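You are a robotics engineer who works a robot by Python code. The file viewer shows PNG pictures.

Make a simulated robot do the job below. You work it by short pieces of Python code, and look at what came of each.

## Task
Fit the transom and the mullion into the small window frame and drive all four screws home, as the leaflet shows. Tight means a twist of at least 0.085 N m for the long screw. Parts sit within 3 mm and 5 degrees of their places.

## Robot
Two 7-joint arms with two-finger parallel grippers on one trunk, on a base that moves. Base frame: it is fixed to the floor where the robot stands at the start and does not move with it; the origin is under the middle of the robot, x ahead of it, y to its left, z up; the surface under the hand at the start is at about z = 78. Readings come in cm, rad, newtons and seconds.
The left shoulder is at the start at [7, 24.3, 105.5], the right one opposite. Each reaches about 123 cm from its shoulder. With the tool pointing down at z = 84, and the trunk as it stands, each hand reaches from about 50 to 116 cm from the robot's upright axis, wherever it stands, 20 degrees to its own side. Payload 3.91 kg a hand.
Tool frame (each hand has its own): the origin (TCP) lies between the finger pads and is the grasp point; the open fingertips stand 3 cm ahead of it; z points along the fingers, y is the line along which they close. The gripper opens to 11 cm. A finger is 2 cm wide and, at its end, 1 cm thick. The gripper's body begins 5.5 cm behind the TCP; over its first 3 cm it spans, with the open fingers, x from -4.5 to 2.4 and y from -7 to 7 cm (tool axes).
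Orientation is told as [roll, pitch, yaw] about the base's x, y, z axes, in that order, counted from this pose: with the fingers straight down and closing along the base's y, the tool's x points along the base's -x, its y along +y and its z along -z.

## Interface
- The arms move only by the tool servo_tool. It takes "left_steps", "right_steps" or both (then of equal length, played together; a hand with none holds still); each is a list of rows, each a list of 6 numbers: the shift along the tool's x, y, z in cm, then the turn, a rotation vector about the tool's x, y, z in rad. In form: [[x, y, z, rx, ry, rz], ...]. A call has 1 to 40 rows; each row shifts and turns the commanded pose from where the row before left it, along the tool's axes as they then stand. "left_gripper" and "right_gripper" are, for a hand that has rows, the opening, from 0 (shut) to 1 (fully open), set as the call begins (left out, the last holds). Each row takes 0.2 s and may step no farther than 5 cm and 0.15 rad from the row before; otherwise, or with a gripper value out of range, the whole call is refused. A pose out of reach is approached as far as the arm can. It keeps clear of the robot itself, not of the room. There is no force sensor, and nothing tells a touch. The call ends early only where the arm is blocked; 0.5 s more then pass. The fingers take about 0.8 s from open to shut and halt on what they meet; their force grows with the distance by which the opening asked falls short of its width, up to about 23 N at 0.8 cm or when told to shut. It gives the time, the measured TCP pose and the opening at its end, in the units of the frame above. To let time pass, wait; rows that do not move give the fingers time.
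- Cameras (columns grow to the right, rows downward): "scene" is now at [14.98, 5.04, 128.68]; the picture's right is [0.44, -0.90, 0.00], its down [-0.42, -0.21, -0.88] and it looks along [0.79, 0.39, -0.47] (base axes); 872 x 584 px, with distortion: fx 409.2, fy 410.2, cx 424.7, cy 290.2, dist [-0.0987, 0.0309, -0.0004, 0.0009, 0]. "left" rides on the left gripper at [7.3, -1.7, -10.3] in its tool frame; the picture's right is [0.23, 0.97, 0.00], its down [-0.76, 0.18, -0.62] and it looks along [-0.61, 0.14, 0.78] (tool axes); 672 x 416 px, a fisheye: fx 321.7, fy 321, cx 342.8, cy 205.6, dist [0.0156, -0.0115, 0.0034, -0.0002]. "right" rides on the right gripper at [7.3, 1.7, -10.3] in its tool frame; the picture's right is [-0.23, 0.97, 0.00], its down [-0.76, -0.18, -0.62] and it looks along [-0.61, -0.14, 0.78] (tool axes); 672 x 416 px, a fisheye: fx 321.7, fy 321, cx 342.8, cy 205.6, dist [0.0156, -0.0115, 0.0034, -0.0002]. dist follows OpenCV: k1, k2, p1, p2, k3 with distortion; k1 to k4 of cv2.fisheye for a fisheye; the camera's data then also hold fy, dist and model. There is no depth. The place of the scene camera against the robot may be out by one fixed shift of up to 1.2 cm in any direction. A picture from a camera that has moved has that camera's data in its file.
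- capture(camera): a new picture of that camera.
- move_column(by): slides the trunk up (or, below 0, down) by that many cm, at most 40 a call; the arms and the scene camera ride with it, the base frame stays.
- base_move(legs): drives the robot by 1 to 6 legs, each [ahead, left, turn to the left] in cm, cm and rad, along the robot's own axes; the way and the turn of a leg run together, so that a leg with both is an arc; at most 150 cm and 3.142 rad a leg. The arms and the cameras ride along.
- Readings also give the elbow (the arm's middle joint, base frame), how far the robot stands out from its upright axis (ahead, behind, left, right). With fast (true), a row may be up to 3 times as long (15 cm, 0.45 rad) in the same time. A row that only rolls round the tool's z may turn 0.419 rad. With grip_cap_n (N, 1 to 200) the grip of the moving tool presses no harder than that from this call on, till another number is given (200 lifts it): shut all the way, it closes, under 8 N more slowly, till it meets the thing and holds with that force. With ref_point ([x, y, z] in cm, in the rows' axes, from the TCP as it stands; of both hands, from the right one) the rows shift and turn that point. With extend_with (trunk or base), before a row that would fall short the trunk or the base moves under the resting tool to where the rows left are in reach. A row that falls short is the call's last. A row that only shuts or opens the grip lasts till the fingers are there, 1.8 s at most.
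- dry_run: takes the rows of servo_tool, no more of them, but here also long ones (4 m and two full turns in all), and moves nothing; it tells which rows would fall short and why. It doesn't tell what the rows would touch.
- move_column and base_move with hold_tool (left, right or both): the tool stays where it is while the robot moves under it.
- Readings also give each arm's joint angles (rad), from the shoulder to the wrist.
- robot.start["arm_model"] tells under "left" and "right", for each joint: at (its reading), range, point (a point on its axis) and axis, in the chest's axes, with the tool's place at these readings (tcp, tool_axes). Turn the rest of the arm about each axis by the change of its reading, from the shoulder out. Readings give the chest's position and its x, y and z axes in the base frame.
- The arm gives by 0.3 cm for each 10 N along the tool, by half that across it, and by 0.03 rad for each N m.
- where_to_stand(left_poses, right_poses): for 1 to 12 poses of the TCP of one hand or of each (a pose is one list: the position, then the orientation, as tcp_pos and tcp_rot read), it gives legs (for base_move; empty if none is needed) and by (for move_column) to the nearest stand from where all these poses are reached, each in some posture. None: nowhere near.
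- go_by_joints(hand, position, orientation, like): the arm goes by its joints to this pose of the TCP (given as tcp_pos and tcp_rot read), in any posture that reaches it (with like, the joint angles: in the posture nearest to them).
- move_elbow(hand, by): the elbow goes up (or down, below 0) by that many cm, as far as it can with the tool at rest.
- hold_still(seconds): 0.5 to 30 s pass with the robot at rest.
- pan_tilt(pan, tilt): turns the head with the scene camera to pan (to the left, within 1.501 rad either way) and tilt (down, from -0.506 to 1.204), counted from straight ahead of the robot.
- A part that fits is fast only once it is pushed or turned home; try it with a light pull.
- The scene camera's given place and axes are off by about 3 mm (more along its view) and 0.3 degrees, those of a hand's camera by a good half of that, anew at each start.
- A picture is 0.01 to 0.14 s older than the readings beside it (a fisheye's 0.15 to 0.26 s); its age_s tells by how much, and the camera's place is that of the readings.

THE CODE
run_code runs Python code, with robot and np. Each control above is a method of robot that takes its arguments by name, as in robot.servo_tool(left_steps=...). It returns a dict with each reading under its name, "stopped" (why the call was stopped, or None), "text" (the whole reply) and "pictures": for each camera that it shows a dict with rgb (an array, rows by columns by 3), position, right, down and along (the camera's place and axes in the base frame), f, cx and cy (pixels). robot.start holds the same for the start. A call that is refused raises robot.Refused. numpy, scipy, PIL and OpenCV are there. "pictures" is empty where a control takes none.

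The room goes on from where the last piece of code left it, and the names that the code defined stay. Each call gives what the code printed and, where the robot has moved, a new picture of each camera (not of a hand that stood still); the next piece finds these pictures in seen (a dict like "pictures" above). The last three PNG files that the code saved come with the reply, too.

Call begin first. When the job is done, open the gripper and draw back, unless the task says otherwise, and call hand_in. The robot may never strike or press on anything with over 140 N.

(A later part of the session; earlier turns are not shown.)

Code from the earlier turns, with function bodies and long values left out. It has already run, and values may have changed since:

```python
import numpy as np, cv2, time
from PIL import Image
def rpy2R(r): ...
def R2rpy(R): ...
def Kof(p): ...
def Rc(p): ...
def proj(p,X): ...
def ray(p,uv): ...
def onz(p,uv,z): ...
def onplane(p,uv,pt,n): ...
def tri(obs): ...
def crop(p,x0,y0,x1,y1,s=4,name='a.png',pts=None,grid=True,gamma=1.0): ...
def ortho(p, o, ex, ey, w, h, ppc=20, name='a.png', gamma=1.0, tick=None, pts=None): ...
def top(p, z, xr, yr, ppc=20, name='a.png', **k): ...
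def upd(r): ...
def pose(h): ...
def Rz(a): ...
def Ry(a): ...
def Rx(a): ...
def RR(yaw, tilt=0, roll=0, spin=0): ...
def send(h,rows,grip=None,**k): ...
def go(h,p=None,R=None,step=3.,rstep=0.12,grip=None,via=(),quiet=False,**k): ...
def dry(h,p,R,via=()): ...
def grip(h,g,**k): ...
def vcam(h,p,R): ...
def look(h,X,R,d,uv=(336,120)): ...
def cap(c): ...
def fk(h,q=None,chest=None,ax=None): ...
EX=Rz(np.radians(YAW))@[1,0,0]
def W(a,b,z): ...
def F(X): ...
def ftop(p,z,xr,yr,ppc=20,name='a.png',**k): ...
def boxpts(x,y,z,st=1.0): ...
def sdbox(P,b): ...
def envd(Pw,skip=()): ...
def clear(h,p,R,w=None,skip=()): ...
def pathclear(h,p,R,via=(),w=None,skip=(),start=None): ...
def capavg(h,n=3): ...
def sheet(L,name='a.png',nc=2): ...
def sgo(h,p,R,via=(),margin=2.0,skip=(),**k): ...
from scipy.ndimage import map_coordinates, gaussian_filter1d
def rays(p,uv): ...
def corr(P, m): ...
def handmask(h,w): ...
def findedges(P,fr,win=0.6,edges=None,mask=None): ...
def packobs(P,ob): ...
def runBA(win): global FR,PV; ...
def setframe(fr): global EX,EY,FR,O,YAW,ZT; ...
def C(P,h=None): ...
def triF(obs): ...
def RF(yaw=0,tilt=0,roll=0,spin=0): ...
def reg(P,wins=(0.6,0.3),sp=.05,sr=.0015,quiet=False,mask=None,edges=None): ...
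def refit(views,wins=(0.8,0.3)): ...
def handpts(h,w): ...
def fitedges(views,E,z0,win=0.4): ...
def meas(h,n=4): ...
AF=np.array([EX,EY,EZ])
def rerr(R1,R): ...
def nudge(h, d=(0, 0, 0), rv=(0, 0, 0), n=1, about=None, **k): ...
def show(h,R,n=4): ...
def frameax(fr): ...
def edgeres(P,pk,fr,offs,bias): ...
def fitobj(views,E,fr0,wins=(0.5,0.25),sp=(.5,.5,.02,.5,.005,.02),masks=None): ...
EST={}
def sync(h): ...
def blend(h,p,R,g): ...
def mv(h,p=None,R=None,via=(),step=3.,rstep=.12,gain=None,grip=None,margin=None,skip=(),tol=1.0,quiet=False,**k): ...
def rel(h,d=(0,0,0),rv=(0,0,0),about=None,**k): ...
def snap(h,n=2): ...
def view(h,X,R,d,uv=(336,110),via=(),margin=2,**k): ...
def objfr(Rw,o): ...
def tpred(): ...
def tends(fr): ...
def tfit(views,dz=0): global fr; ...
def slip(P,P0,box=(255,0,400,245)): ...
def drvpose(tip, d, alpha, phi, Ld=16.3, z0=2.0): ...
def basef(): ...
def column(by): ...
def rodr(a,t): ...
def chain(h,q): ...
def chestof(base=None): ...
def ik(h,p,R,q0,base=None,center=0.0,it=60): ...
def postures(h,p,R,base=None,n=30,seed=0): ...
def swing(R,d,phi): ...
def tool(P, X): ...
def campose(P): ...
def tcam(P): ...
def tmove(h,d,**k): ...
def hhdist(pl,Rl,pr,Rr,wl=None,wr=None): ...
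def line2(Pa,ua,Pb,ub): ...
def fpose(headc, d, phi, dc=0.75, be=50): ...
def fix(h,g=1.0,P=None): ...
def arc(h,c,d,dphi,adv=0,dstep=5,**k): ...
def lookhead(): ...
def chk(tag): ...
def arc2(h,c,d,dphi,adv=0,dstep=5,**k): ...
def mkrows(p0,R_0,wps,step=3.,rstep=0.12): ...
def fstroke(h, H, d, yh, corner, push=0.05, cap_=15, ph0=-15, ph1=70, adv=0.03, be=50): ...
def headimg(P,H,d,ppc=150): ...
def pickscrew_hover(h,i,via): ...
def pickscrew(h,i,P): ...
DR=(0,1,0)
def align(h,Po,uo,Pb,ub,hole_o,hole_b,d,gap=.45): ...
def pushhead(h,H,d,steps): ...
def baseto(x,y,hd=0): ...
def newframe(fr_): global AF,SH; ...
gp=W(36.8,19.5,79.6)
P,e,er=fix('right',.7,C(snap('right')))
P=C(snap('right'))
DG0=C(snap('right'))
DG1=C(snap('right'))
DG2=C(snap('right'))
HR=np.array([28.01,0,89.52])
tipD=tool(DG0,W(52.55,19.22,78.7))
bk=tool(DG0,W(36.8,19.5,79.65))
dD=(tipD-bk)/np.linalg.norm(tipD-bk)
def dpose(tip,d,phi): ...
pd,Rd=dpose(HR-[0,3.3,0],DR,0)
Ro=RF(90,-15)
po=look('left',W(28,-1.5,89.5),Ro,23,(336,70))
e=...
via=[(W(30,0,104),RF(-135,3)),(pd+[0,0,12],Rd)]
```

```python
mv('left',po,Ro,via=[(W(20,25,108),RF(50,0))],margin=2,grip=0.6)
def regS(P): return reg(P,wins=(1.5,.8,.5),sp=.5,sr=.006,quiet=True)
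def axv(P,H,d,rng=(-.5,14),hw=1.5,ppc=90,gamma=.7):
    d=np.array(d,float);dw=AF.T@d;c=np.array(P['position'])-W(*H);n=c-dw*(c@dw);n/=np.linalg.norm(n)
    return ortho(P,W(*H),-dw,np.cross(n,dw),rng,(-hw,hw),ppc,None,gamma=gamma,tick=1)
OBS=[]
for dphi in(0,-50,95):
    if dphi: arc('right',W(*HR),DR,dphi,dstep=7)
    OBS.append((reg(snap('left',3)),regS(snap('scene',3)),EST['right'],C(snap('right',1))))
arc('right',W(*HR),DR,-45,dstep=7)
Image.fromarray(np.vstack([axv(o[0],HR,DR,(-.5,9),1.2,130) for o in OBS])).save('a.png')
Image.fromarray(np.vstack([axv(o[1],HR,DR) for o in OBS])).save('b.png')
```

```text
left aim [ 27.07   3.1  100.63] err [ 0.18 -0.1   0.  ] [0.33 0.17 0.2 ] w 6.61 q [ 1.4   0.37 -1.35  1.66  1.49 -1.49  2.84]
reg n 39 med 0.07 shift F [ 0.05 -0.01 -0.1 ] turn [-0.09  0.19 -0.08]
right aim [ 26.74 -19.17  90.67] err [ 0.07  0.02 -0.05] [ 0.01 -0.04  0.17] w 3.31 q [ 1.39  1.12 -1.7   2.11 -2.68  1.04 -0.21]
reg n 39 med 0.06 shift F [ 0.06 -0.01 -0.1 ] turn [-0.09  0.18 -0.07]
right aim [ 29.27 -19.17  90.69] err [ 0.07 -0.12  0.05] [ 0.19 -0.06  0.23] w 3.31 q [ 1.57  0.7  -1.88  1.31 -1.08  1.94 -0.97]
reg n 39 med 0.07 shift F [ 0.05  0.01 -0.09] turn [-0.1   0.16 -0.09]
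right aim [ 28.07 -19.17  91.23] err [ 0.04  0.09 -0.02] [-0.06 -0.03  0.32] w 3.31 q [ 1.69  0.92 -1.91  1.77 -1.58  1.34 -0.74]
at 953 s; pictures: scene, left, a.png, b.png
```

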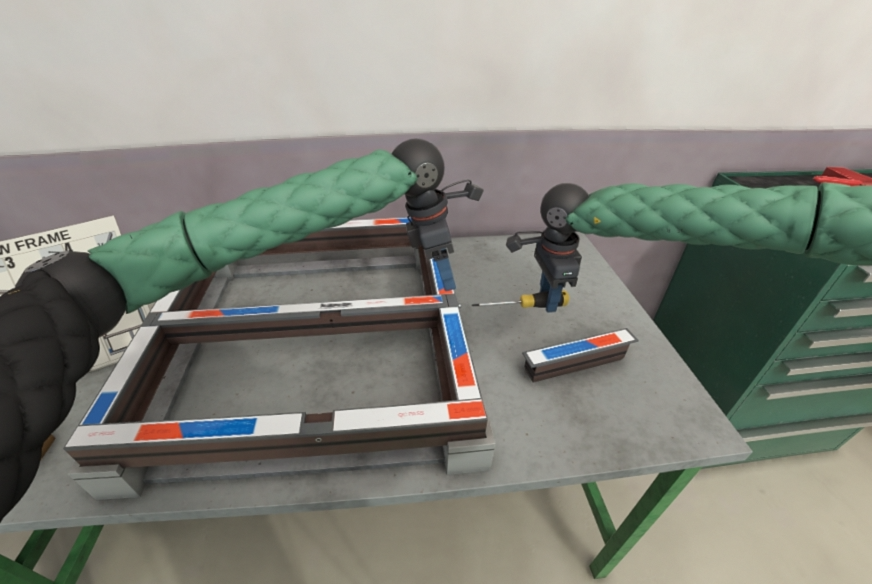

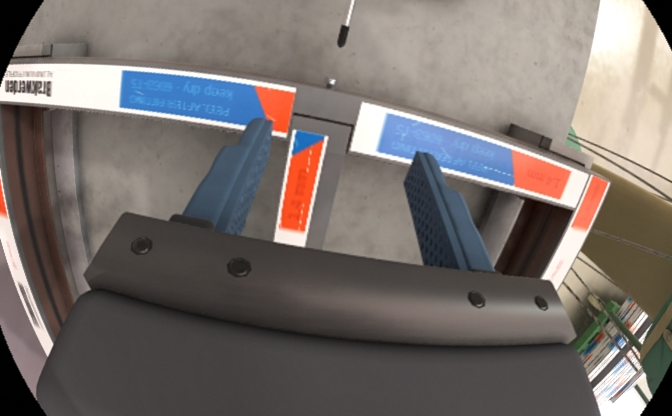

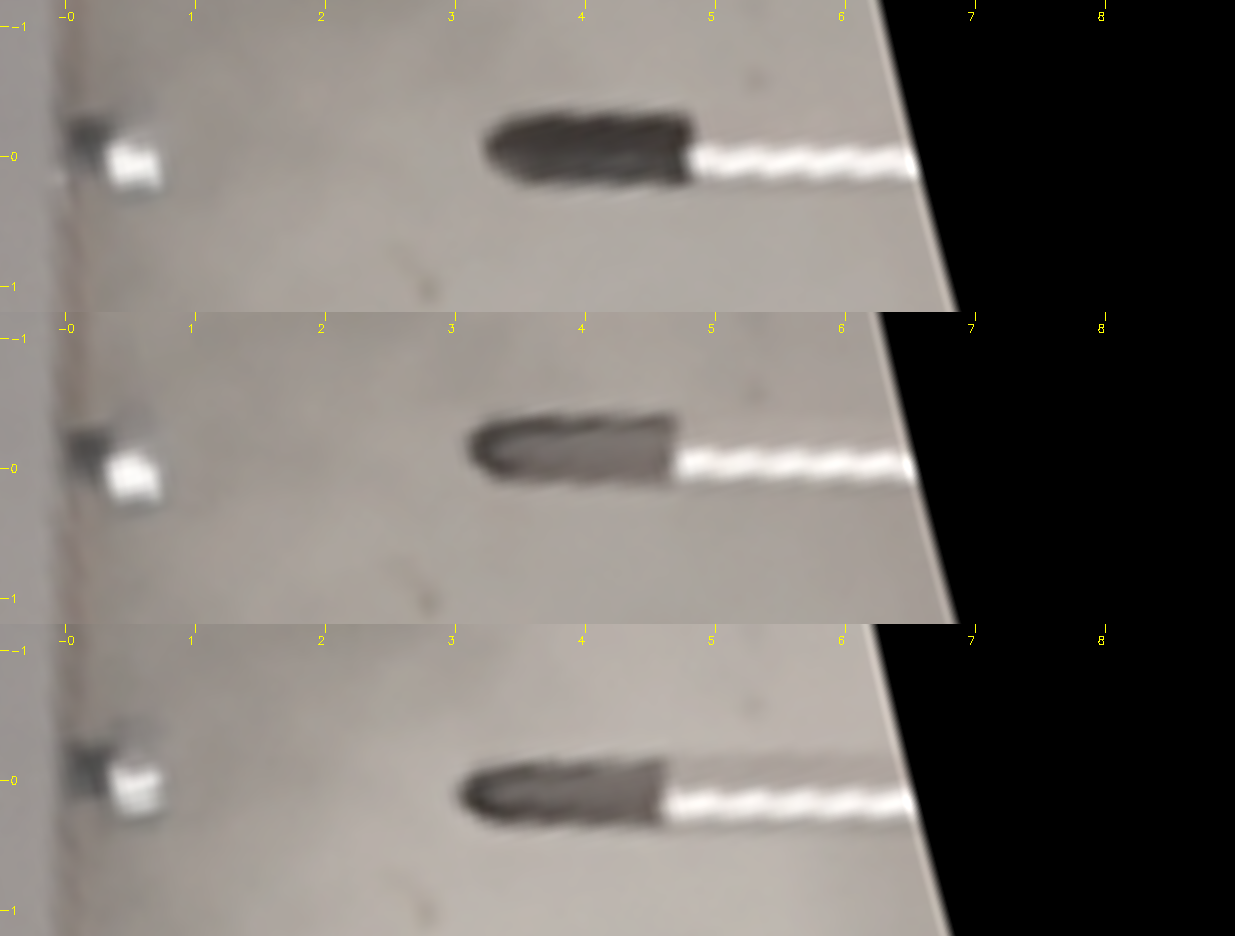

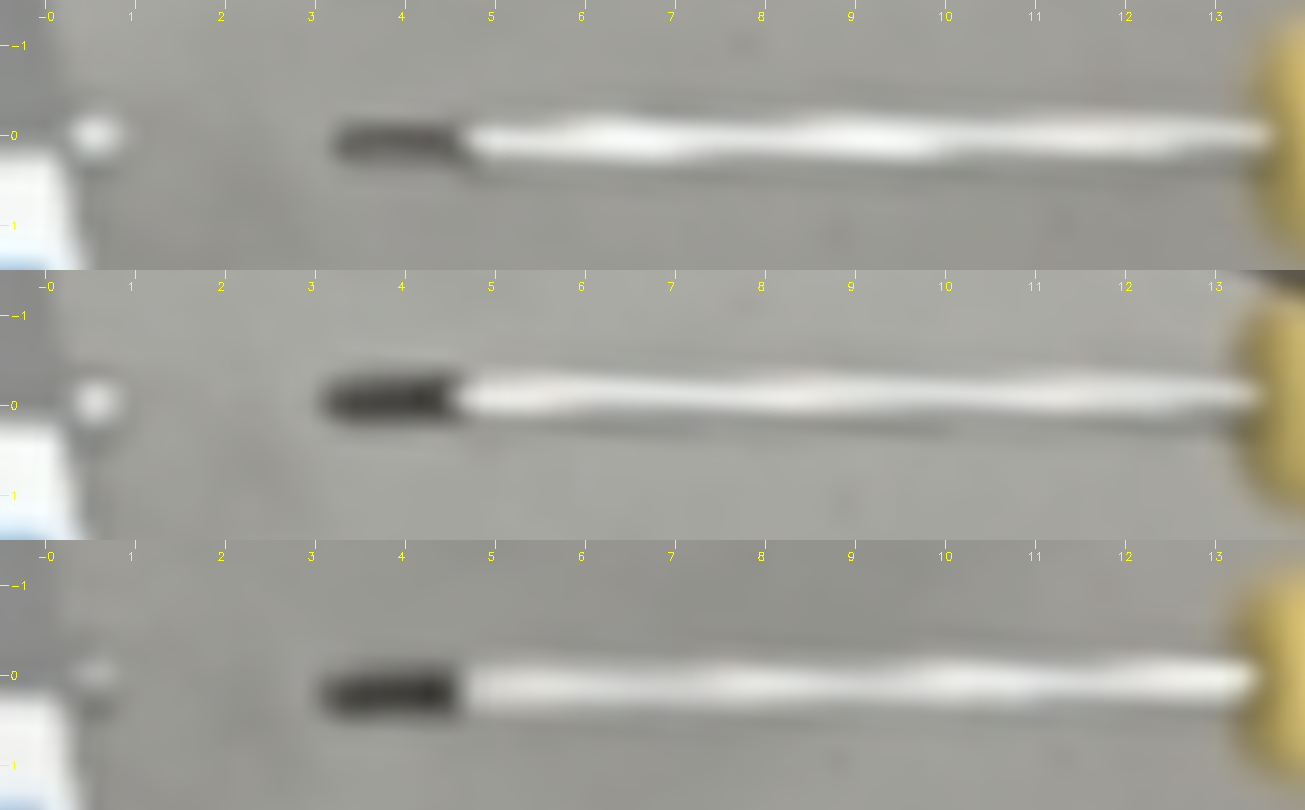

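```python
lib7=r'''
def axplane(P,H,d):
    dw=AF.T@np.array(d,float);c=np.array(P['position'])-W(*H);n=c-dw*(c@dw);n/=np.linalg.norm(n);return dw,np.cross(n,dw)
def tipfind(P,H,d,u0,hw=.8,du=.6):
    # the black bit: its offset across the axis, and where it ends and the bright shaft begins
    dw,e=axplane(P,H,d);ppc=50
    im=ortho(P,W(*H),-dw,e,(u0-du,u0+1.6+du+.6),(-hw,hw),ppc,None,tick=0).astype(np.float32)@np.array([.3,.59,.11],np.float32)
    us=u0-du+np.arange(im.shape[1])/ppc;vs=-hw+np.arange(im.shape[0])/ppc
    mid=im[abs(vs)<.5];line=mid.mean(0)+mid.max(0)*.3
    g=gaussian_filter1d(line,3,order=1);m=(us>u0+1.58-du)&(us<u0+1.58+du);i=np.where(m)[0][np.argmax(g[m])]
    k=slice(max(0,i-8),i+9);w=np.maximum(g[k]-.5*g[i],0);ub=(us[k]*w).sum()/w.sum()
    pr=im[:,(us>ub-1.0)&(us<ub-.3)].mean(1);gr=gaussian_filter1d(pr,2,order=1)
    best=(-1,)
    for a in range(len(vs)):
        for b in range(a+21,min(len(vs),a+36)):
            if gr[b]-gr[a]>best[0] and gr[b]>0 and gr[a]<0: best=(gr[b]-gr[a],a,b)
    def cen(j,s):
        k=slice(max(0,j-6),j+7);w=np.maximum(s*gr[k]-.5*s*gr[j],0);return (vs[k]*w).sum()/w.sum()
    return (cen(best[1],-1)+cen(best[2],1))/2,ub-1.58,e
def tip3(Ps,H,d,u0):
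    dw=AF.T@np.array(d,float);rs=[tipfind(P,H,d,u0) for P in Ps]
    off=np.linalg.lstsq(np.array([r[2] for r in rs]+[dw]),[r[0] for r in rs]+[0],rcond=None)[0]
    return W(*H)+off-dw*rs[0][1],[np.round(r[:2],2) for r in rs]
def calibtip(h,obs,H,d,u0):
    global tipD
    A=[];b=[]
    for Ps,(p,R) in obs:
        X,rs=tip3(Ps,H,d,u0);e=X-(p+R@tipD);print('  tip off',(AF@e).round(2),rs);A.append(np.c_[R,np.eye(3)]);b.append(e)
    A=np.vstack(A+[np.diag([.02]*3+[.3]*3)]);b=np.r_[np.concatenate(b),np.zeros(6)]
    x=np.linalg.lstsq(A,b,rcond=None)[0];print('tool corr',x[:3].round(2),'hand corr',(AF@x[3:]).round(2),'res',(b-A@x)[:-6].round(2))
    tipD=tipD+x[:3];EST[h]=(EST[h][0]+x[3:],EST[h][1])
'''
open('lib7.py','w').write(lib7);exec(lib7)
calibtip('right',[((o[0],o[1]),o[2]) for o in OBS],HR,DR,3.2)
def sweep(h,oh,H,d,u0,phis):
    mv(h,*dpose(H-np.array(d)*u0,d,PHI[h]),gain=0,quiet=True,step=.7);obs=[]
    for ph in phis:
        turn(h,H,d,ph)
        obs.append(((reg(snap(oh,2),quiet=True),regS(snap('scene',3))),EST[h]))
    calibtip(h,obs,H,d,u0);return obs
def turn(h,H,d,ph,dstep=7,**k):
    if abs(ph-PHI[h])>.01: r=arc(h,W(*H),d,ph-PHI[h],dstep=dstep,quiet=True,**k)
    else: r=None
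    PHI[h]=ph;return r
PHI={'right':0}
obs=sweep('right','left',HR,DR,1.6,(45,0,-50))
```

```text
tip off [-0.03  0.03 -0.24] [array([-0.05,  3.24]), array([0.1 , 3.18])]
  tip off [ 0.14  0.15 -0.15] [array([-0.15,  3.13]), array([-0.06,  3.09])]
  tip off [-0.21  0.23 -0.17] [array([0.1 , 3.05]), array([0.21, 3.09])]
tool corr [0.14 0.01 0.24] hand corr [-0.04  0.    0.  ] res [ 0.03 -0.1   0.   -0.01  0.01  0.   -0.02  0.09 -0.  ]
  tip off [-0.06  0.09 -0.03] [array([0.06, 1.51]), array([0.06, 1.59])]
  tip off [-0.11  0.05  0.03] [array([0.11, 1.55]), array([0.04, 1.5 ])]
  tip off [ 0.06  0.04 -0.04] [array([-0.06,  1.56]), array([-0.01,  1.54])]
tool corr [ 0.06 -0.03  0.06] hand corr [-0.02  0.    0.04] res [ 0.01  0.03 -0.05 -0.06 -0.03  0.06  0.05 -0.01 -0.01]
at 963 s; pictures: scene, right
```

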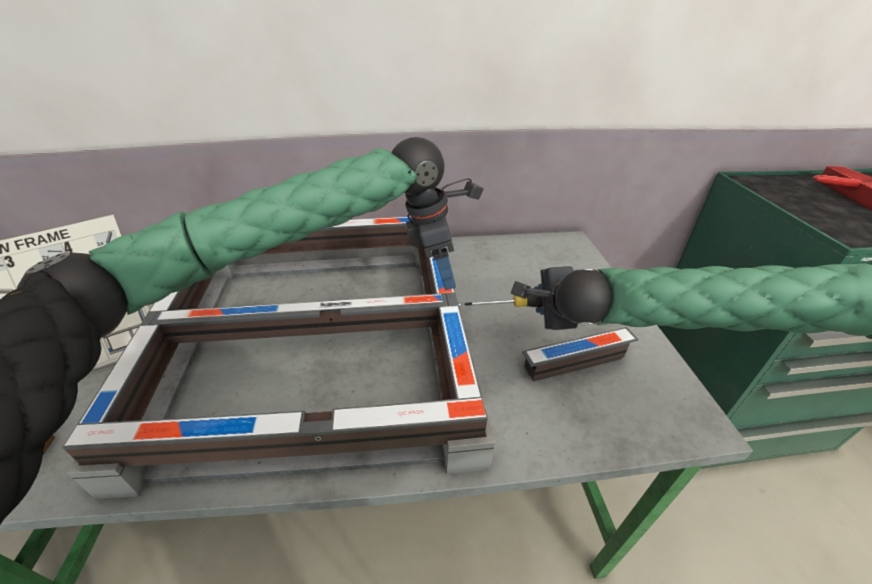

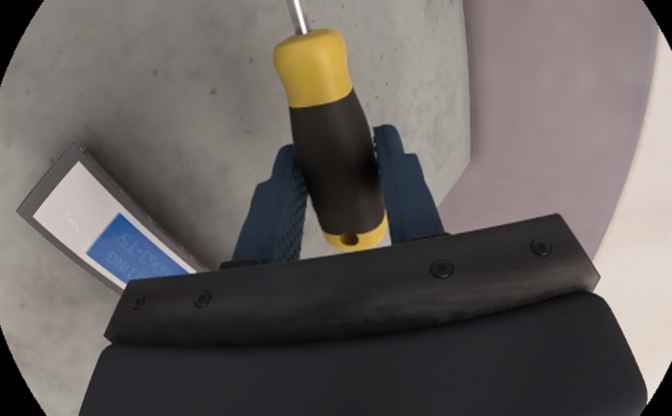

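```python
HR=np.array([28.03,0,89.52])
def tipnow(h,oh,H,d,u0,n=2):
    Pl=reg(snap(oh,n),quiet=True);Ps=regS(snap('scene',2));X,rs=tip3((Pl,Ps),H,d,u0)
    p,R=EST[h];aim=F(p+R@tipD)-H;act=F(X)-H;d=np.array(d)
    print('  phi',PHI[h],'aim u %.2f'%(-aim@d),'is u %.2f'%(-act@d),'across',(act-d*(act@d)).round(2));return act,Pl,Ps
mv('right',*dpose(HR-[0,1.1,0],DR,-50),gain=0,quiet=True,step=.3)
act,Pl,Ps=tipnow('right','left',HR,DR,1.1)
rel('right',(-act[0],0,-act[2]),quiet=True)
ims=[]
for u in(.9,.7,.55,.4,.3):
    p,R=EST['right'];rel('right',(0,-u-F(p+R@tipD)[1],0),step=.1,quiet=True)
    act,Pl,Ps=tipnow('right','left',HR,DR,max(u,.6));ims.append(axv(Pl,HR,DR,(-.3,3),.7,130))
Image.fromarray(np.vstack(ims)).save('a.png')
```

```text
phi -50 aim u 1.10 is u 1.11 across [0.03 0.   0.05]
  phi -50 aim u 0.90 is u 0.94 across [-0.03  0.   -0.06]
  phi -50 aim u 0.70 is u 0.77 across [ 0.02  0.   -0.06]
  phi -50 aim u 0.55 is u 0.63 across [ 0.03  0.   -0.12]
  phi -50 aim u 0.40 is u 0.60 across [ 0.05  0.   -0.14]
  phi -50 aim u 0.30 is u 0.60 across [ 0.04  0.   -0.13]
at 974 s; pictures: scene, right, a.png
```

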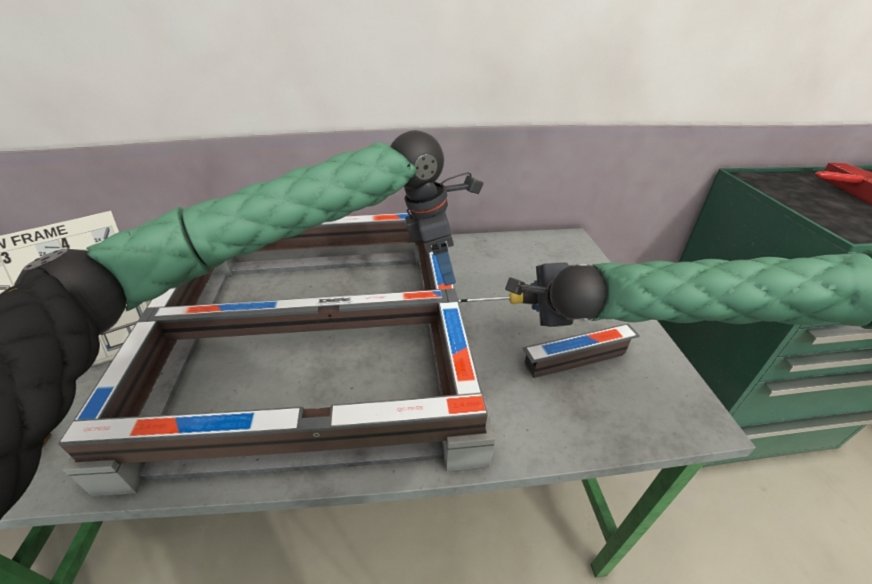

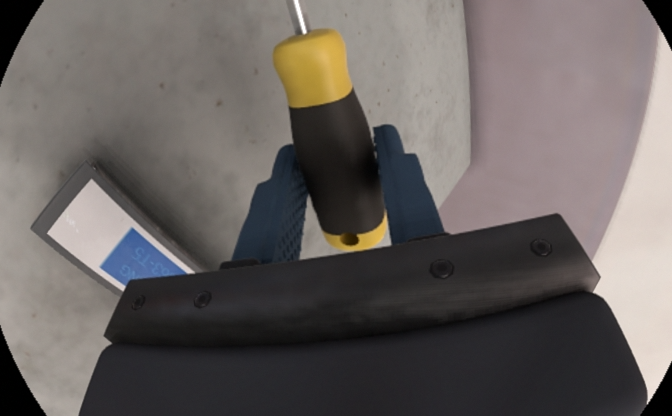

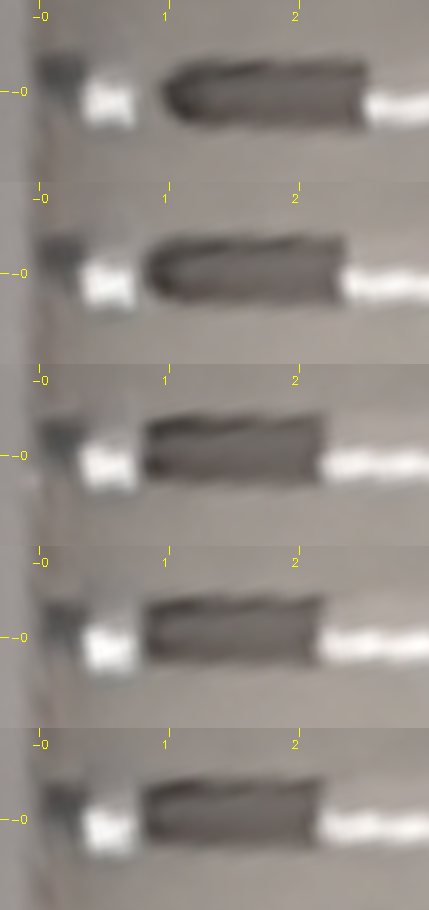

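```python
HR=np.array([28.05,0,89.44])
rel('right',(0.01,-.1,-.05),quiet=True)
ims=[]
for ph in(-35,-20,-5,10,25,45):
    e,er=turn('right',HR,DR,ph,dstep=4)
    act,Pl,Ps=tipnow('right','left',HR,DR,.6);ims.append(axv(Pl,HR,DR,(-.3,3),.7,130))
DG3=C(snap('right'));print(slip(DG3,DG2,[(349,238),(300,104),(340,35),(300,20)]))
Image.fromarray(np.vstack([np.hstack(ims[i:i+2]) for i in(0,2,4)])).save('a.png')
```

```text
phi -35 aim u 0.40 is u 0.60 across [ 0.03  0.   -0.07]
  phi -20 aim u 0.40 is u 0.60 across [-0.02  0.   -0.03]
  phi -5 aim u 0.40 is u 0.60 across [-0.04  0.    0.  ]
  phi 10 aim u 0.40 is u 0.57 across [-0.02  0.   -0.03]
  phi 25 aim u 0.40 is u 0.57 across [-0.08  0.   -0.09]
  phi 45 aim u 0.40 is u 0.59 across [ 0.  0. -0.]
Traceback (most recent call last):
  File "code83", line 8, in <module>
    DG3=C(snap('right'));print(slip(DG3,DG2,[(349,238),(300,104),(340,35),(300,20)]))
                               ~~~~^^^^^^^^^^^^^^^^^^^^^^^^^^^^^^^^^^^^^^^^^^^^^^^^^
  File "code31", line 6, in slip
    t=a[y-12:y+13,x-12:x+13];m=cv2.matchTemplate(b[y-24:y+25,x-24:x+25],t,cv2.TM_CCOEFF_NORMED);j,i=np.unravel_index(m.argmax(),m.shape)
                               ~~~~~~~~~~~~~~~~~^^^^^^^^^^^^^^^^^^^^^^^^^^^^^^^^^^^^^^^^^^^^^^^
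cv2.error: OpenCV(4.12.0) /io/opencv/modules/imgproc/src/templmatch.cpp:1179: error: (-215:Assertion failed) _img.size().height <= _templ.size().height && _img.size().width <= _templ.size().width in function 'matchTemplate'
at 989 s; pictures: scene, right
```

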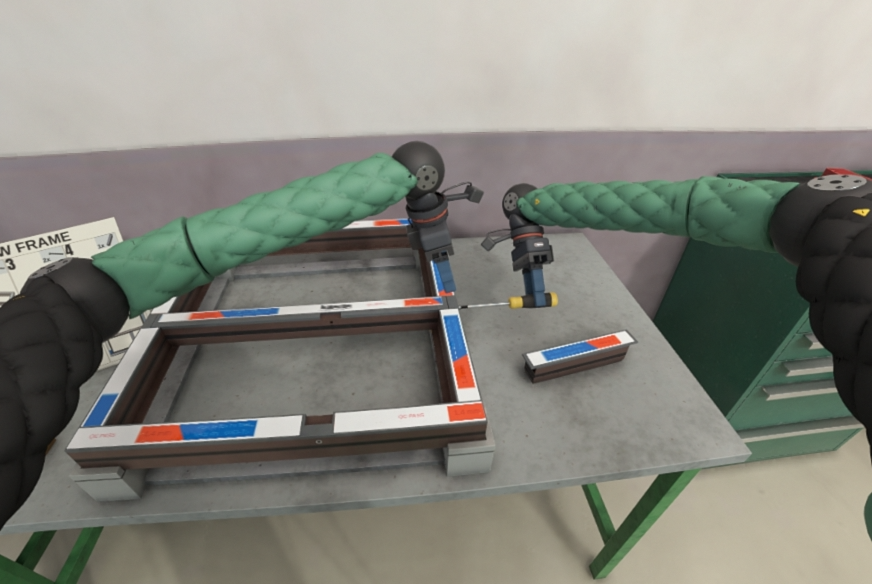

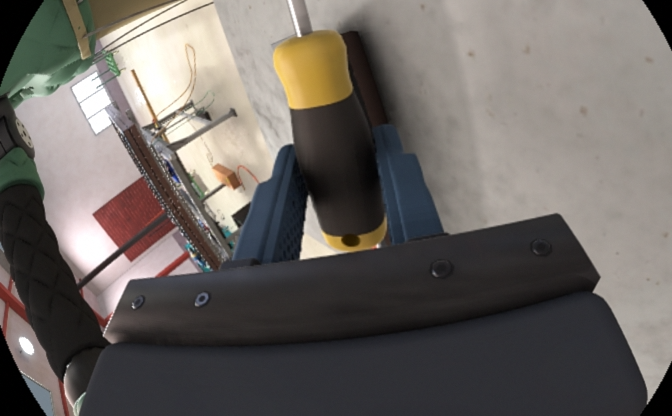

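```python
def headu(P,H,d):
    dw,e=axplane(P,H,d);ppc=100
    im=ortho(P,W(*H),-dw,e,(-.15,1.2),(-.45,.45),ppc,None,tick=0).astype(float).mean(2)
    pr=im.max(0);us=-.15+np.arange(len(pr))/ppc;th=(pr.max()+np.median(im))/2;k=np.where(pr>th)[0]
    return round(us[k[0]],2),round(us[k[-1]],2)
DPTS=[(349,238),(300,104),(345,92)]
def dstroke(h,oh,H,d,ustop,ph0,ph1,push=.2,adv=.03,ref=None,dstep=4):
    d=np.array(d,float)
    def tou(u):
        p,R=EST[h];rel(h,d*(-u-(F(p+R@tipD)-H)@d),step=.15,quiet=True)
    tou(ustop+.7);turn(h,H,d,ph0,dstep=8)
    act,Pl,Ps=tipnow(h,oh,H,d,ustop+.7);hu=headu(Pl,H,d)
    p,R=EST[h];err=act-(F(p+R@tipD)-H);EST[h]=(p+AF.T@err*.8,R)
    mv(h,*dpose(H-d*(ustop+.5),d,ph0),gain=0,quiet=True)
    tou(ustop-push);a0,_,_=tipnow(h,oh,H,d,ustop)
    turn(h,H,d,ph1,dstep=dstep,adv=adv);a1,Pl1,_=tipnow(h,oh,H,d,ustop)
    Pg=C(snap(h,1));print('head before',hu,'after',headu(Pl1,H,d),'slip',slip(Pg,DG2 if ref is None else ref,DPTS))
    return -a1@d,Pl,Pl1,Pg
us=.58;ims=[]
for i in range(4):
    us,Pa,Pb,Pg=dstroke('right','left',HR,DR,us,-50,45);ims+=[axv(Pa,HR,DR,(-.3,3),.7,130),axv(Pb,HR,DR,(-.3,3),.7,130)]
Image.fromarray(np.vstack([np.hstack(ims[i:i+2]) for i in(0,2,4,6)])).save('a.png')
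```

```text
phi -50 aim u 1.28 is u 1.44 across [-0.01  0.    0.01]
  phi -50 aim u 0.38 is u 0.58 across [ 0.02  0.   -0.1 ]
  phi 45 aim u 0.35 is u 0.45 across [-0.04  0.   -0.05]
head before (np.float64(0.36), np.float64(0.71)) after (np.float64(0.32), np.float64(0.64)) slip [array([3.06, 1.32]), array([1.92, 3.14]), array([-6.51,  6.19])]
  phi -50 aim u 1.15 is u 1.13 across [-0.01  0.   -0.11]
  phi -50 aim u 0.25 is u 0.45 across [ 0.02  0.   -0.06]
  phi 45 aim u 0.22 is u 0.40 across [-0.04  0.   -0.03]
head before (np.float64(0.32), np.float64(0.65)) after (np.float64(0.28), np.float64(0.62)) slip [array([5.18, 1.9 ]), array([2.99, 4.39]), array([-5.37,  6.89])]
  phi -50 aim u 1.10 is u 1.22 across [ 0.23  0.   -0.04]
  phi -50 aim u 0.20 is u 0.39 across [ 0.05  0.   -0.05]
  phi 45 aim u 0.17 is u 0.36 across [-0.06  0.   -0.01]
head before (np.float64(0.27), np.float64(0.61)) after (np.float64(0.26), np.float64(0.56)) slip [array([5.46, 2.26]), array([3.98, 5.9 ]), array([-6.1 ,  9.03])]
  phi -50 aim u 1.06 is u 1.13 across [0.05 0.   0.12]
  phi -50 aim u 0.16 is u 0.37 across [-0.02  0.   -0.04]
  phi 45 aim u 0.13 is u 0.31 across [-0.05  0.   -0.05]
head before (np.float64(0.25), np.float64(0.55)) after (np.float64(0.2), np.float64(0.53)) slip [array([5.6 , 2.64]), array([4.46, 7.25]), array([-4.05, 10.08])]
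at 1048 s; pictures: scene, right, a.png
```

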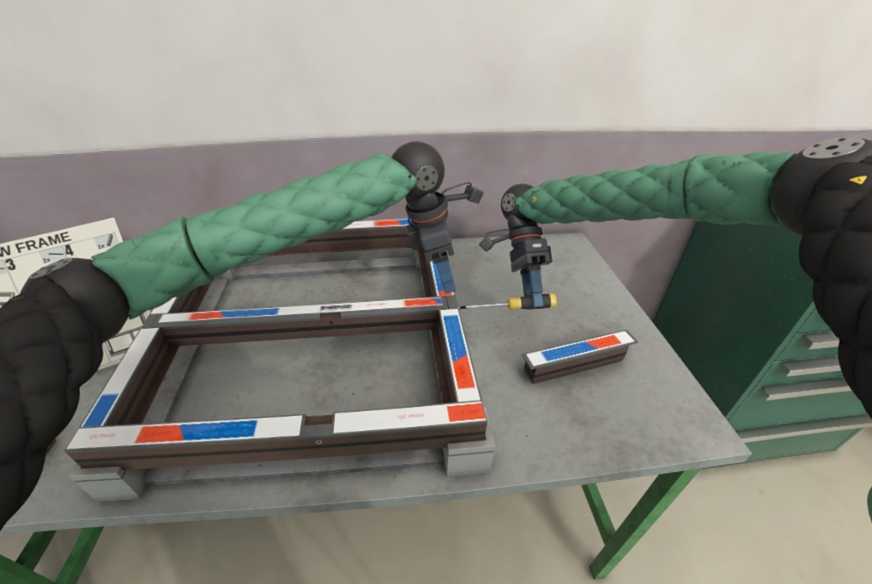

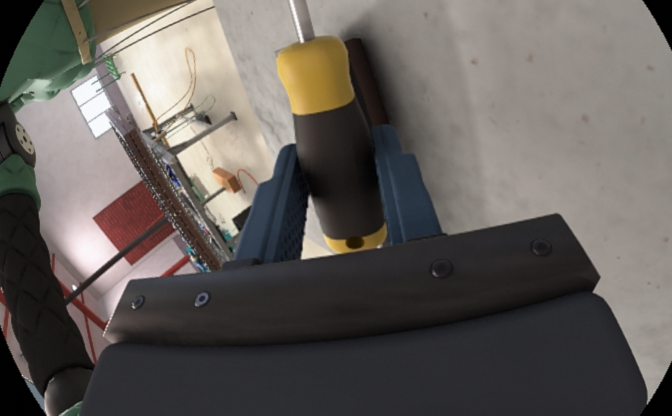

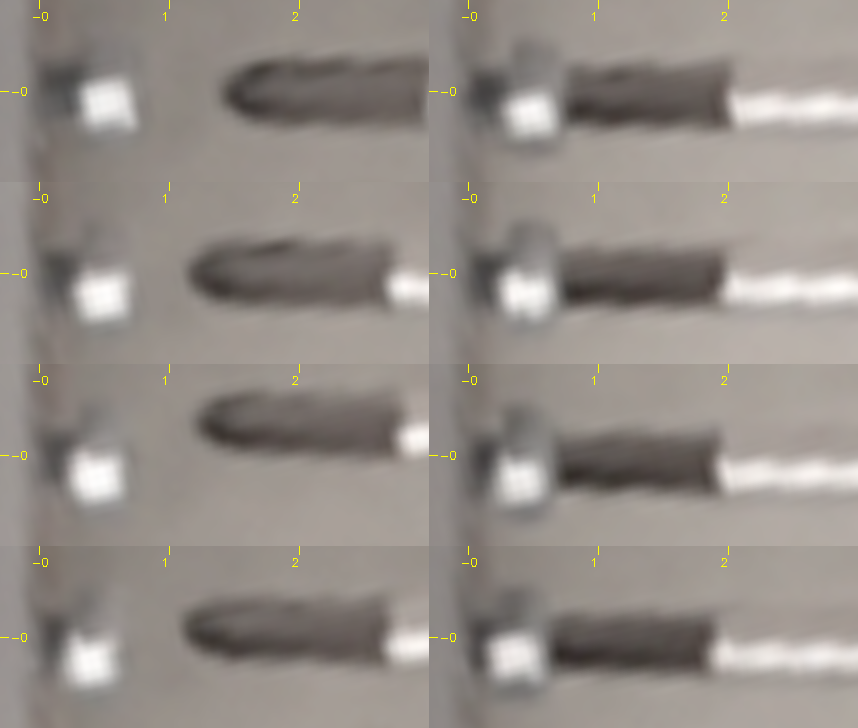

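```python
rel('right',(0,-1.1,0),step=.2,quiet=True)
obs=sweep('right','left',HR,DR,1.3,(45,0,-50))
DG2=C(snap('right'));ims=[]
for i in range(4):
    us,Pa,Pb,Pg=dstroke('right','left',HR,DR,us,-50,45);ims+=[axv(Pa,HR,DR,(-.3,3),.7,130),axv(Pb,HR,DR,(-.3,3),.7,130)]
Image.fromarray(np.vstack([np.hstack(ims[i:i+2]) for i in(0,2,4,6)])).save('a.png')
```

```text
tip off [-0.09  0.01 -0.14] [array([0.08, 1.29]), array([0.16, 1.29])]
  tip off [-0.09 -0.08 -0.02] [array([0.09, 1.38]), array([0.08, 1.37])]
  tip off [ 0.08 -0.03  0.09] [array([-0.07,  1.33]), array([-0.12,  1.39])]
tool corr [-0.03  0.12  0.11] hand corr [-0.13 -0.    0.06] res [ 0.02  0.05 -0.04 -0.07 -0.06  0.03  0.04  0.01  0.01]
  phi -50 aim u 1.01 is u 1.11 across [0.02 0.   0.08]
  phi -50 aim u 0.11 is u 0.31 across [ 0.02  0.   -0.03]
  phi 45 aim u 0.08 is u 0.29 across [-0.01  0.   -0.02]
head before (np.float64(0.2), np.float64(0.54)) after (np.float64(0.18), np.float64(0.48)) slip [array([-0.48,  0.63]), array([-0.48,  1.86]), array([-7.59,  5.13])]
  phi -50 aim u 0.99 is u 1.00 across [ 0.1   0.   -0.14]
  phi -50 aim u 0.09 is u 0.29 across [ 0.03  0.   -0.08]
  phi 45 aim u 0.06 is u 0.24 across [-0.07  0.   -0.06]
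head before (np.float64(0.18), np.float64(0.51)) after (np.float64(0.13), np.float64(0.46)) slip [array([-1.15,  1.25]), array([-5.39,  2.26]), array([-6.9 ,  6.14])]
  phi -50 aim u 0.94 is u 0.97 across [0.13 0.   0.08]
  phi -50 aim u 0.04 is u 0.26 across [ 0.01  0.   -0.06]
  phi 45 aim u 0.01 is u 0.20 across [-0.05  0.   -0.05]
head before (np.float64(0.14), np.float64(0.44)) after (np.float64(0.09), np.float64(0.4)) slip [array([-1.3 ,  1.48]), array([-4.85,  3.42]), array([-5.31,  6.97])]
  phi -50 aim u 0.90 is u 0.93 across [-0.05  0.    0.06]
  phi -50 aim u 0.00 is u 0.21 across [-0.    0.   -0.04]
  phi 45 aim u -0.03 is u 0.18 across [-0.05  0.   -0.05]
head before (np.float64(0.06), np.float64(0.41)) after (np.float64(0.07), np.float64(0.37)) slip [array([-0.75,  1.73]), array([-3.95,  4.84]), array([-10.65,  10.18])]
at 1116 s; pictures: scene, right, a.png
```

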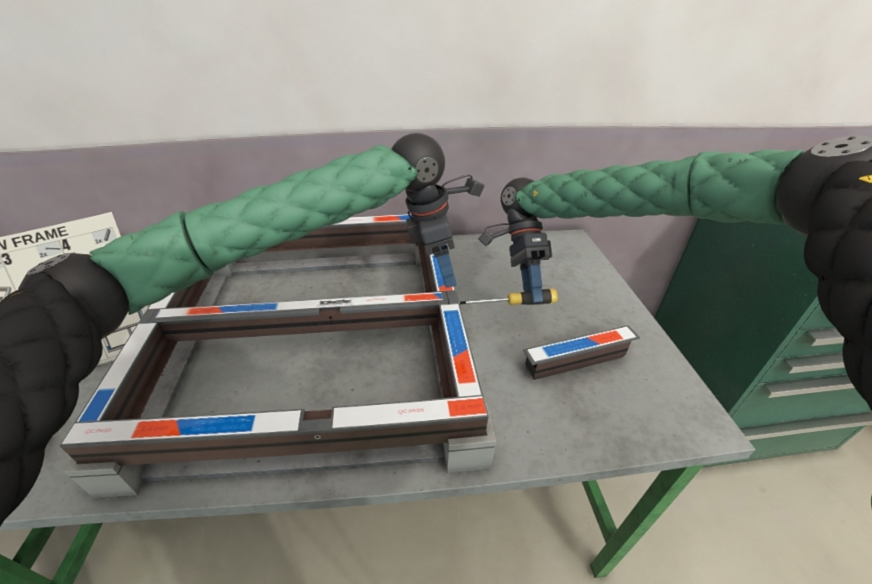

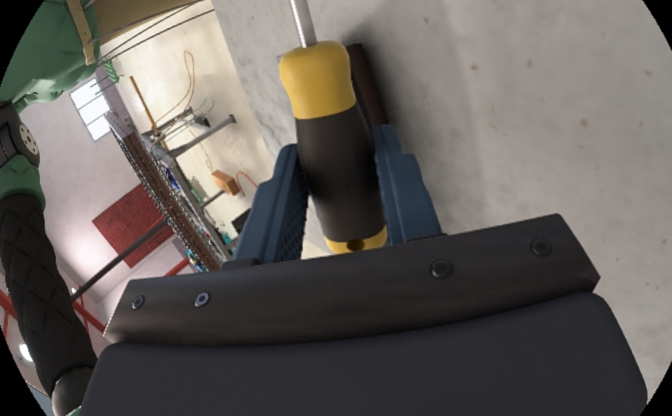

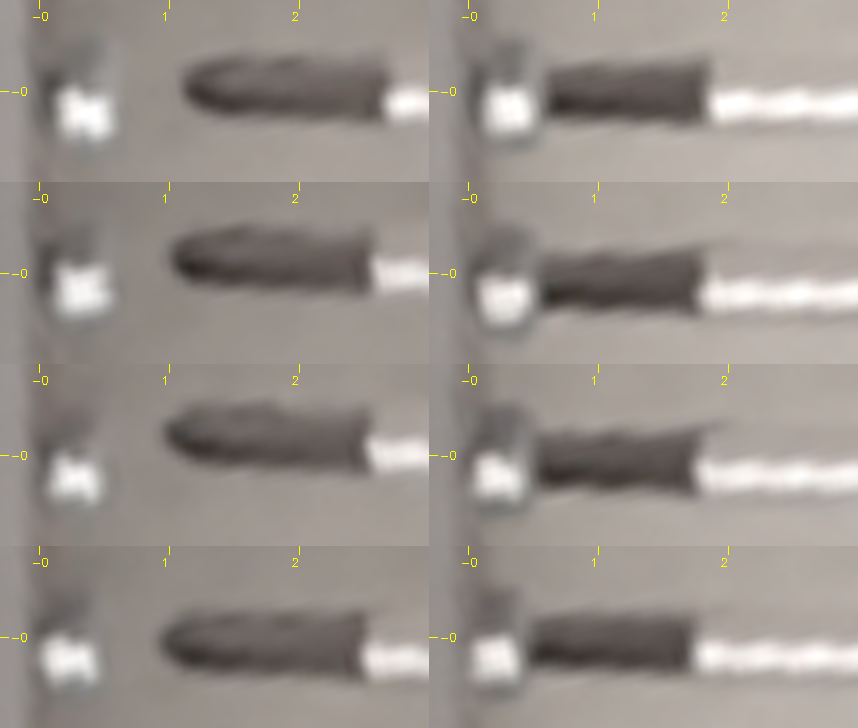

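```python
def recal(h,oh,H,d,u0,phis):
    global dD
    d=np.array(d,float);p,R=EST[h];rel(h,d*(-u0-(F(p+R@tipD)-H)@d),step=.2,quiet=True)
    pm,Rm=pose(h);print('reading - aim',(AF@(pm-EST[h][0])).round(2),rerr(Rm,EST[h][1]).round(2))
    obs=sweep(h,oh,H,d,u0,phis);v=tipD-GRIPC;dD=v/np.linalg.norm(v);print('tipD',tipD,'dD',dD);return obs
GRIPC=np.array([0,0,1.6])
def holepos(P):
    # the hang hole in the butt, in the hand's own picture
    im=P['rgb'][222:262,320:392].astype(float);y=im[...,0]*.3+im[...,1]*.6+im[...,2]*.1
    return crop(P,315,205,400,262,4,None,grid=False,gamma=.7)
def stepstroke(h,oh,H,d,ustop,phis,push=.25):
    d=np.array(d,float)
    def tou(u):
        p,R=EST[h];rel(h,d*(-u-(F(p+R@tipD)-H)@d),step=.15,quiet=True)
    tou(ustop+.7);turn(h,H,d,phis[0],dstep=8)
    mv(h,*dpose(H-d*(ustop+.7),d,phis[0]),gain=0,quiet=True)
    act,Pl,Ps=tipnow(h,oh,H,d,ustop+.7);print('head',headu(Pl,H,d))
    p,R=EST[h];err=act-(F(p+R@tipD)-H);EST[h]=(p+AF.T@err*.8,R)
    mv(h,*dpose(H-d*(ustop+.5),d,phis[0]),gain=0,quiet=True);tou(ustop-push);ims=[]
    for ph in phis:
        turn(h,H,d,ph,dstep=3);a,Pl,_=tipnow(h,oh,H,d,ustop);Pg=C(snap(h,1))
        ims.append(np.hstack([cv2.resize(axv(Pl,H,d,(-.3,3),.7,130),(537,228)),holepos(Pg)]))
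    if len(ims)%2: ims.append(ims[0]*0)
    n=len(ims)//2;Image.fromarray(np.hstack([np.vstack(ims[:n]),np.vstack(ims[n:])])).save('a.png');return -a@d
obs=recal('right','left',HR,DR,1.2,(45,0,-50))
us=stepstroke('right','left',HR,DR,.17,(-50,-35,-20,-5,10,25,35,45))
```

```text
reading - aim [-0.18  0.62 -0.01] [ 0.08 -0.84 -0.57]
  tip off [-0.06 -0.01 -0.23] [array([0.05, 1.21]), array([0.21, 1.2 ])]
  tip off [-0.05 -0.05 -0.01] [array([0.05, 1.25]), array([0.04, 1.26])]
  tip off [ 0.05 -0.04 -0.04] [array([-0.05,  1.24]), array([-0.  ,  1.27])]
tool corr [-0.03  0.11  0.05] hand corr [-0.1  -0.   -0.05] res [-0.    0.03 -0.07 -0.05 -0.03  0.1   0.04  0.   -0.03]
tipD [16.078  0.276  1.646] dD [1.    0.017 0.003]
  phi -50 aim u 0.87 is u 0.92 across [0.   0.   0.01]
head (np.float64(0.06), np.float64(0.36))
  phi -50 aim u -0.08 is u 0.16 across [ 0.02  0.   -0.05]
  phi -35 aim u -0.08 is u 0.17 across [ 0.03  0.   -0.08]
  phi -20 aim u -0.08 is u 0.16 across [-0.    0.   -0.06]
  phi -5 aim u -0.08 is u 0.14 across [-0.02  0.   -0.03]
  phi 10 aim u -0.08 is u 0.14 across [-0.03  0.   -0.07]
  phi 25 aim u -0.08 is u 0.12 across [-0.05  0.   -0.09]
  phi 35 aim u -0.08 is u 0.13 across [-0.06  0.   -0.08]
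  phi 45 aim u -0.08 is u 0.10 across [-0.07  0.   -0.1 ]
at 1150 s; pictures: scene, right, a.png
```

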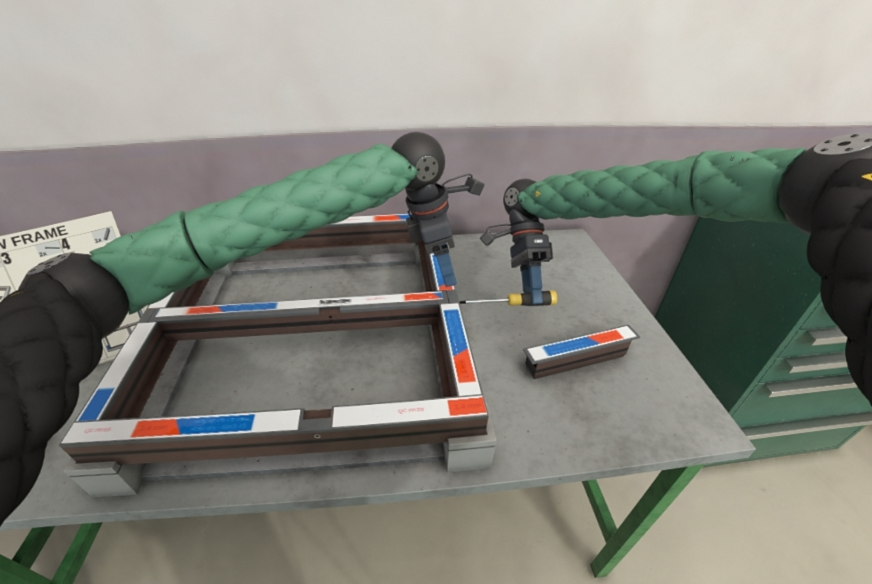

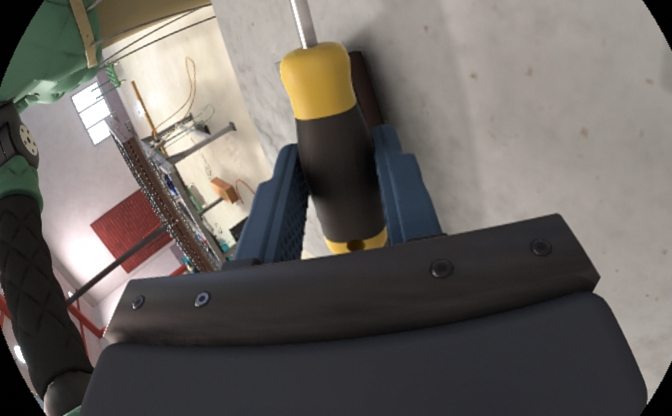

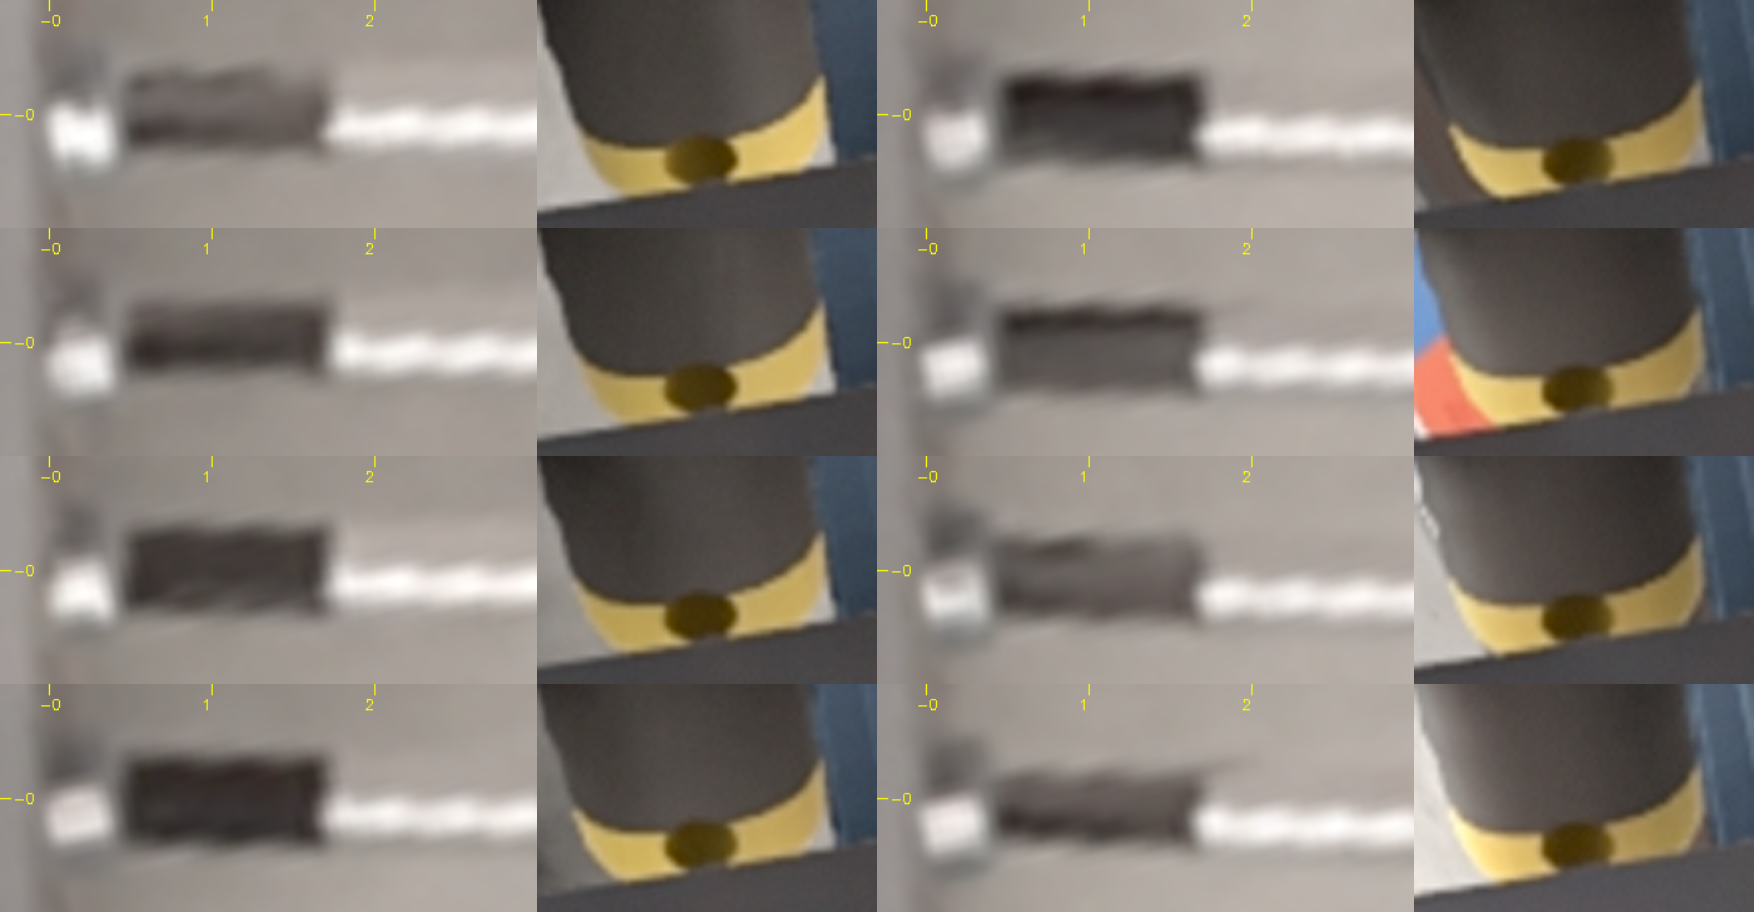

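```python
us=stepstroke('right','left',HR,DR,.11,(-50,-35,-20,-5,10,25,35,45))
```

```text
phi -50 aim u 0.81 is u 0.90 across [ 0.2   0.   -0.01]
head (np.float64(0.01), np.float64(0.36))
  phi -50 aim u -0.14 is u 0.13 across [-0.01  0.   -0.03]
  phi -35 aim u -0.14 is u 0.11 across [ 0.    0.   -0.07]
  phi -20 aim u -0.14 is u 0.12 across [-0.03  0.   -0.07]
  phi -5 aim u -0.14 is u 0.12 across [-0.04  0.   -0.06]
  phi 10 aim u -0.14 is u 0.11 across [-0.09  0.   -0.09]
  phi 25 aim u -0.14 is u 0.11 across [-0.1   0.   -0.09]
  phi 35 aim u -0.14 is u 0.12 across [-0.09  0.   -0.07]
  phi 45 aim u -0.14 is u 0.11 across [-0.08  0.   -0.09]
at 1179 s; pictures: scene, a.png
```

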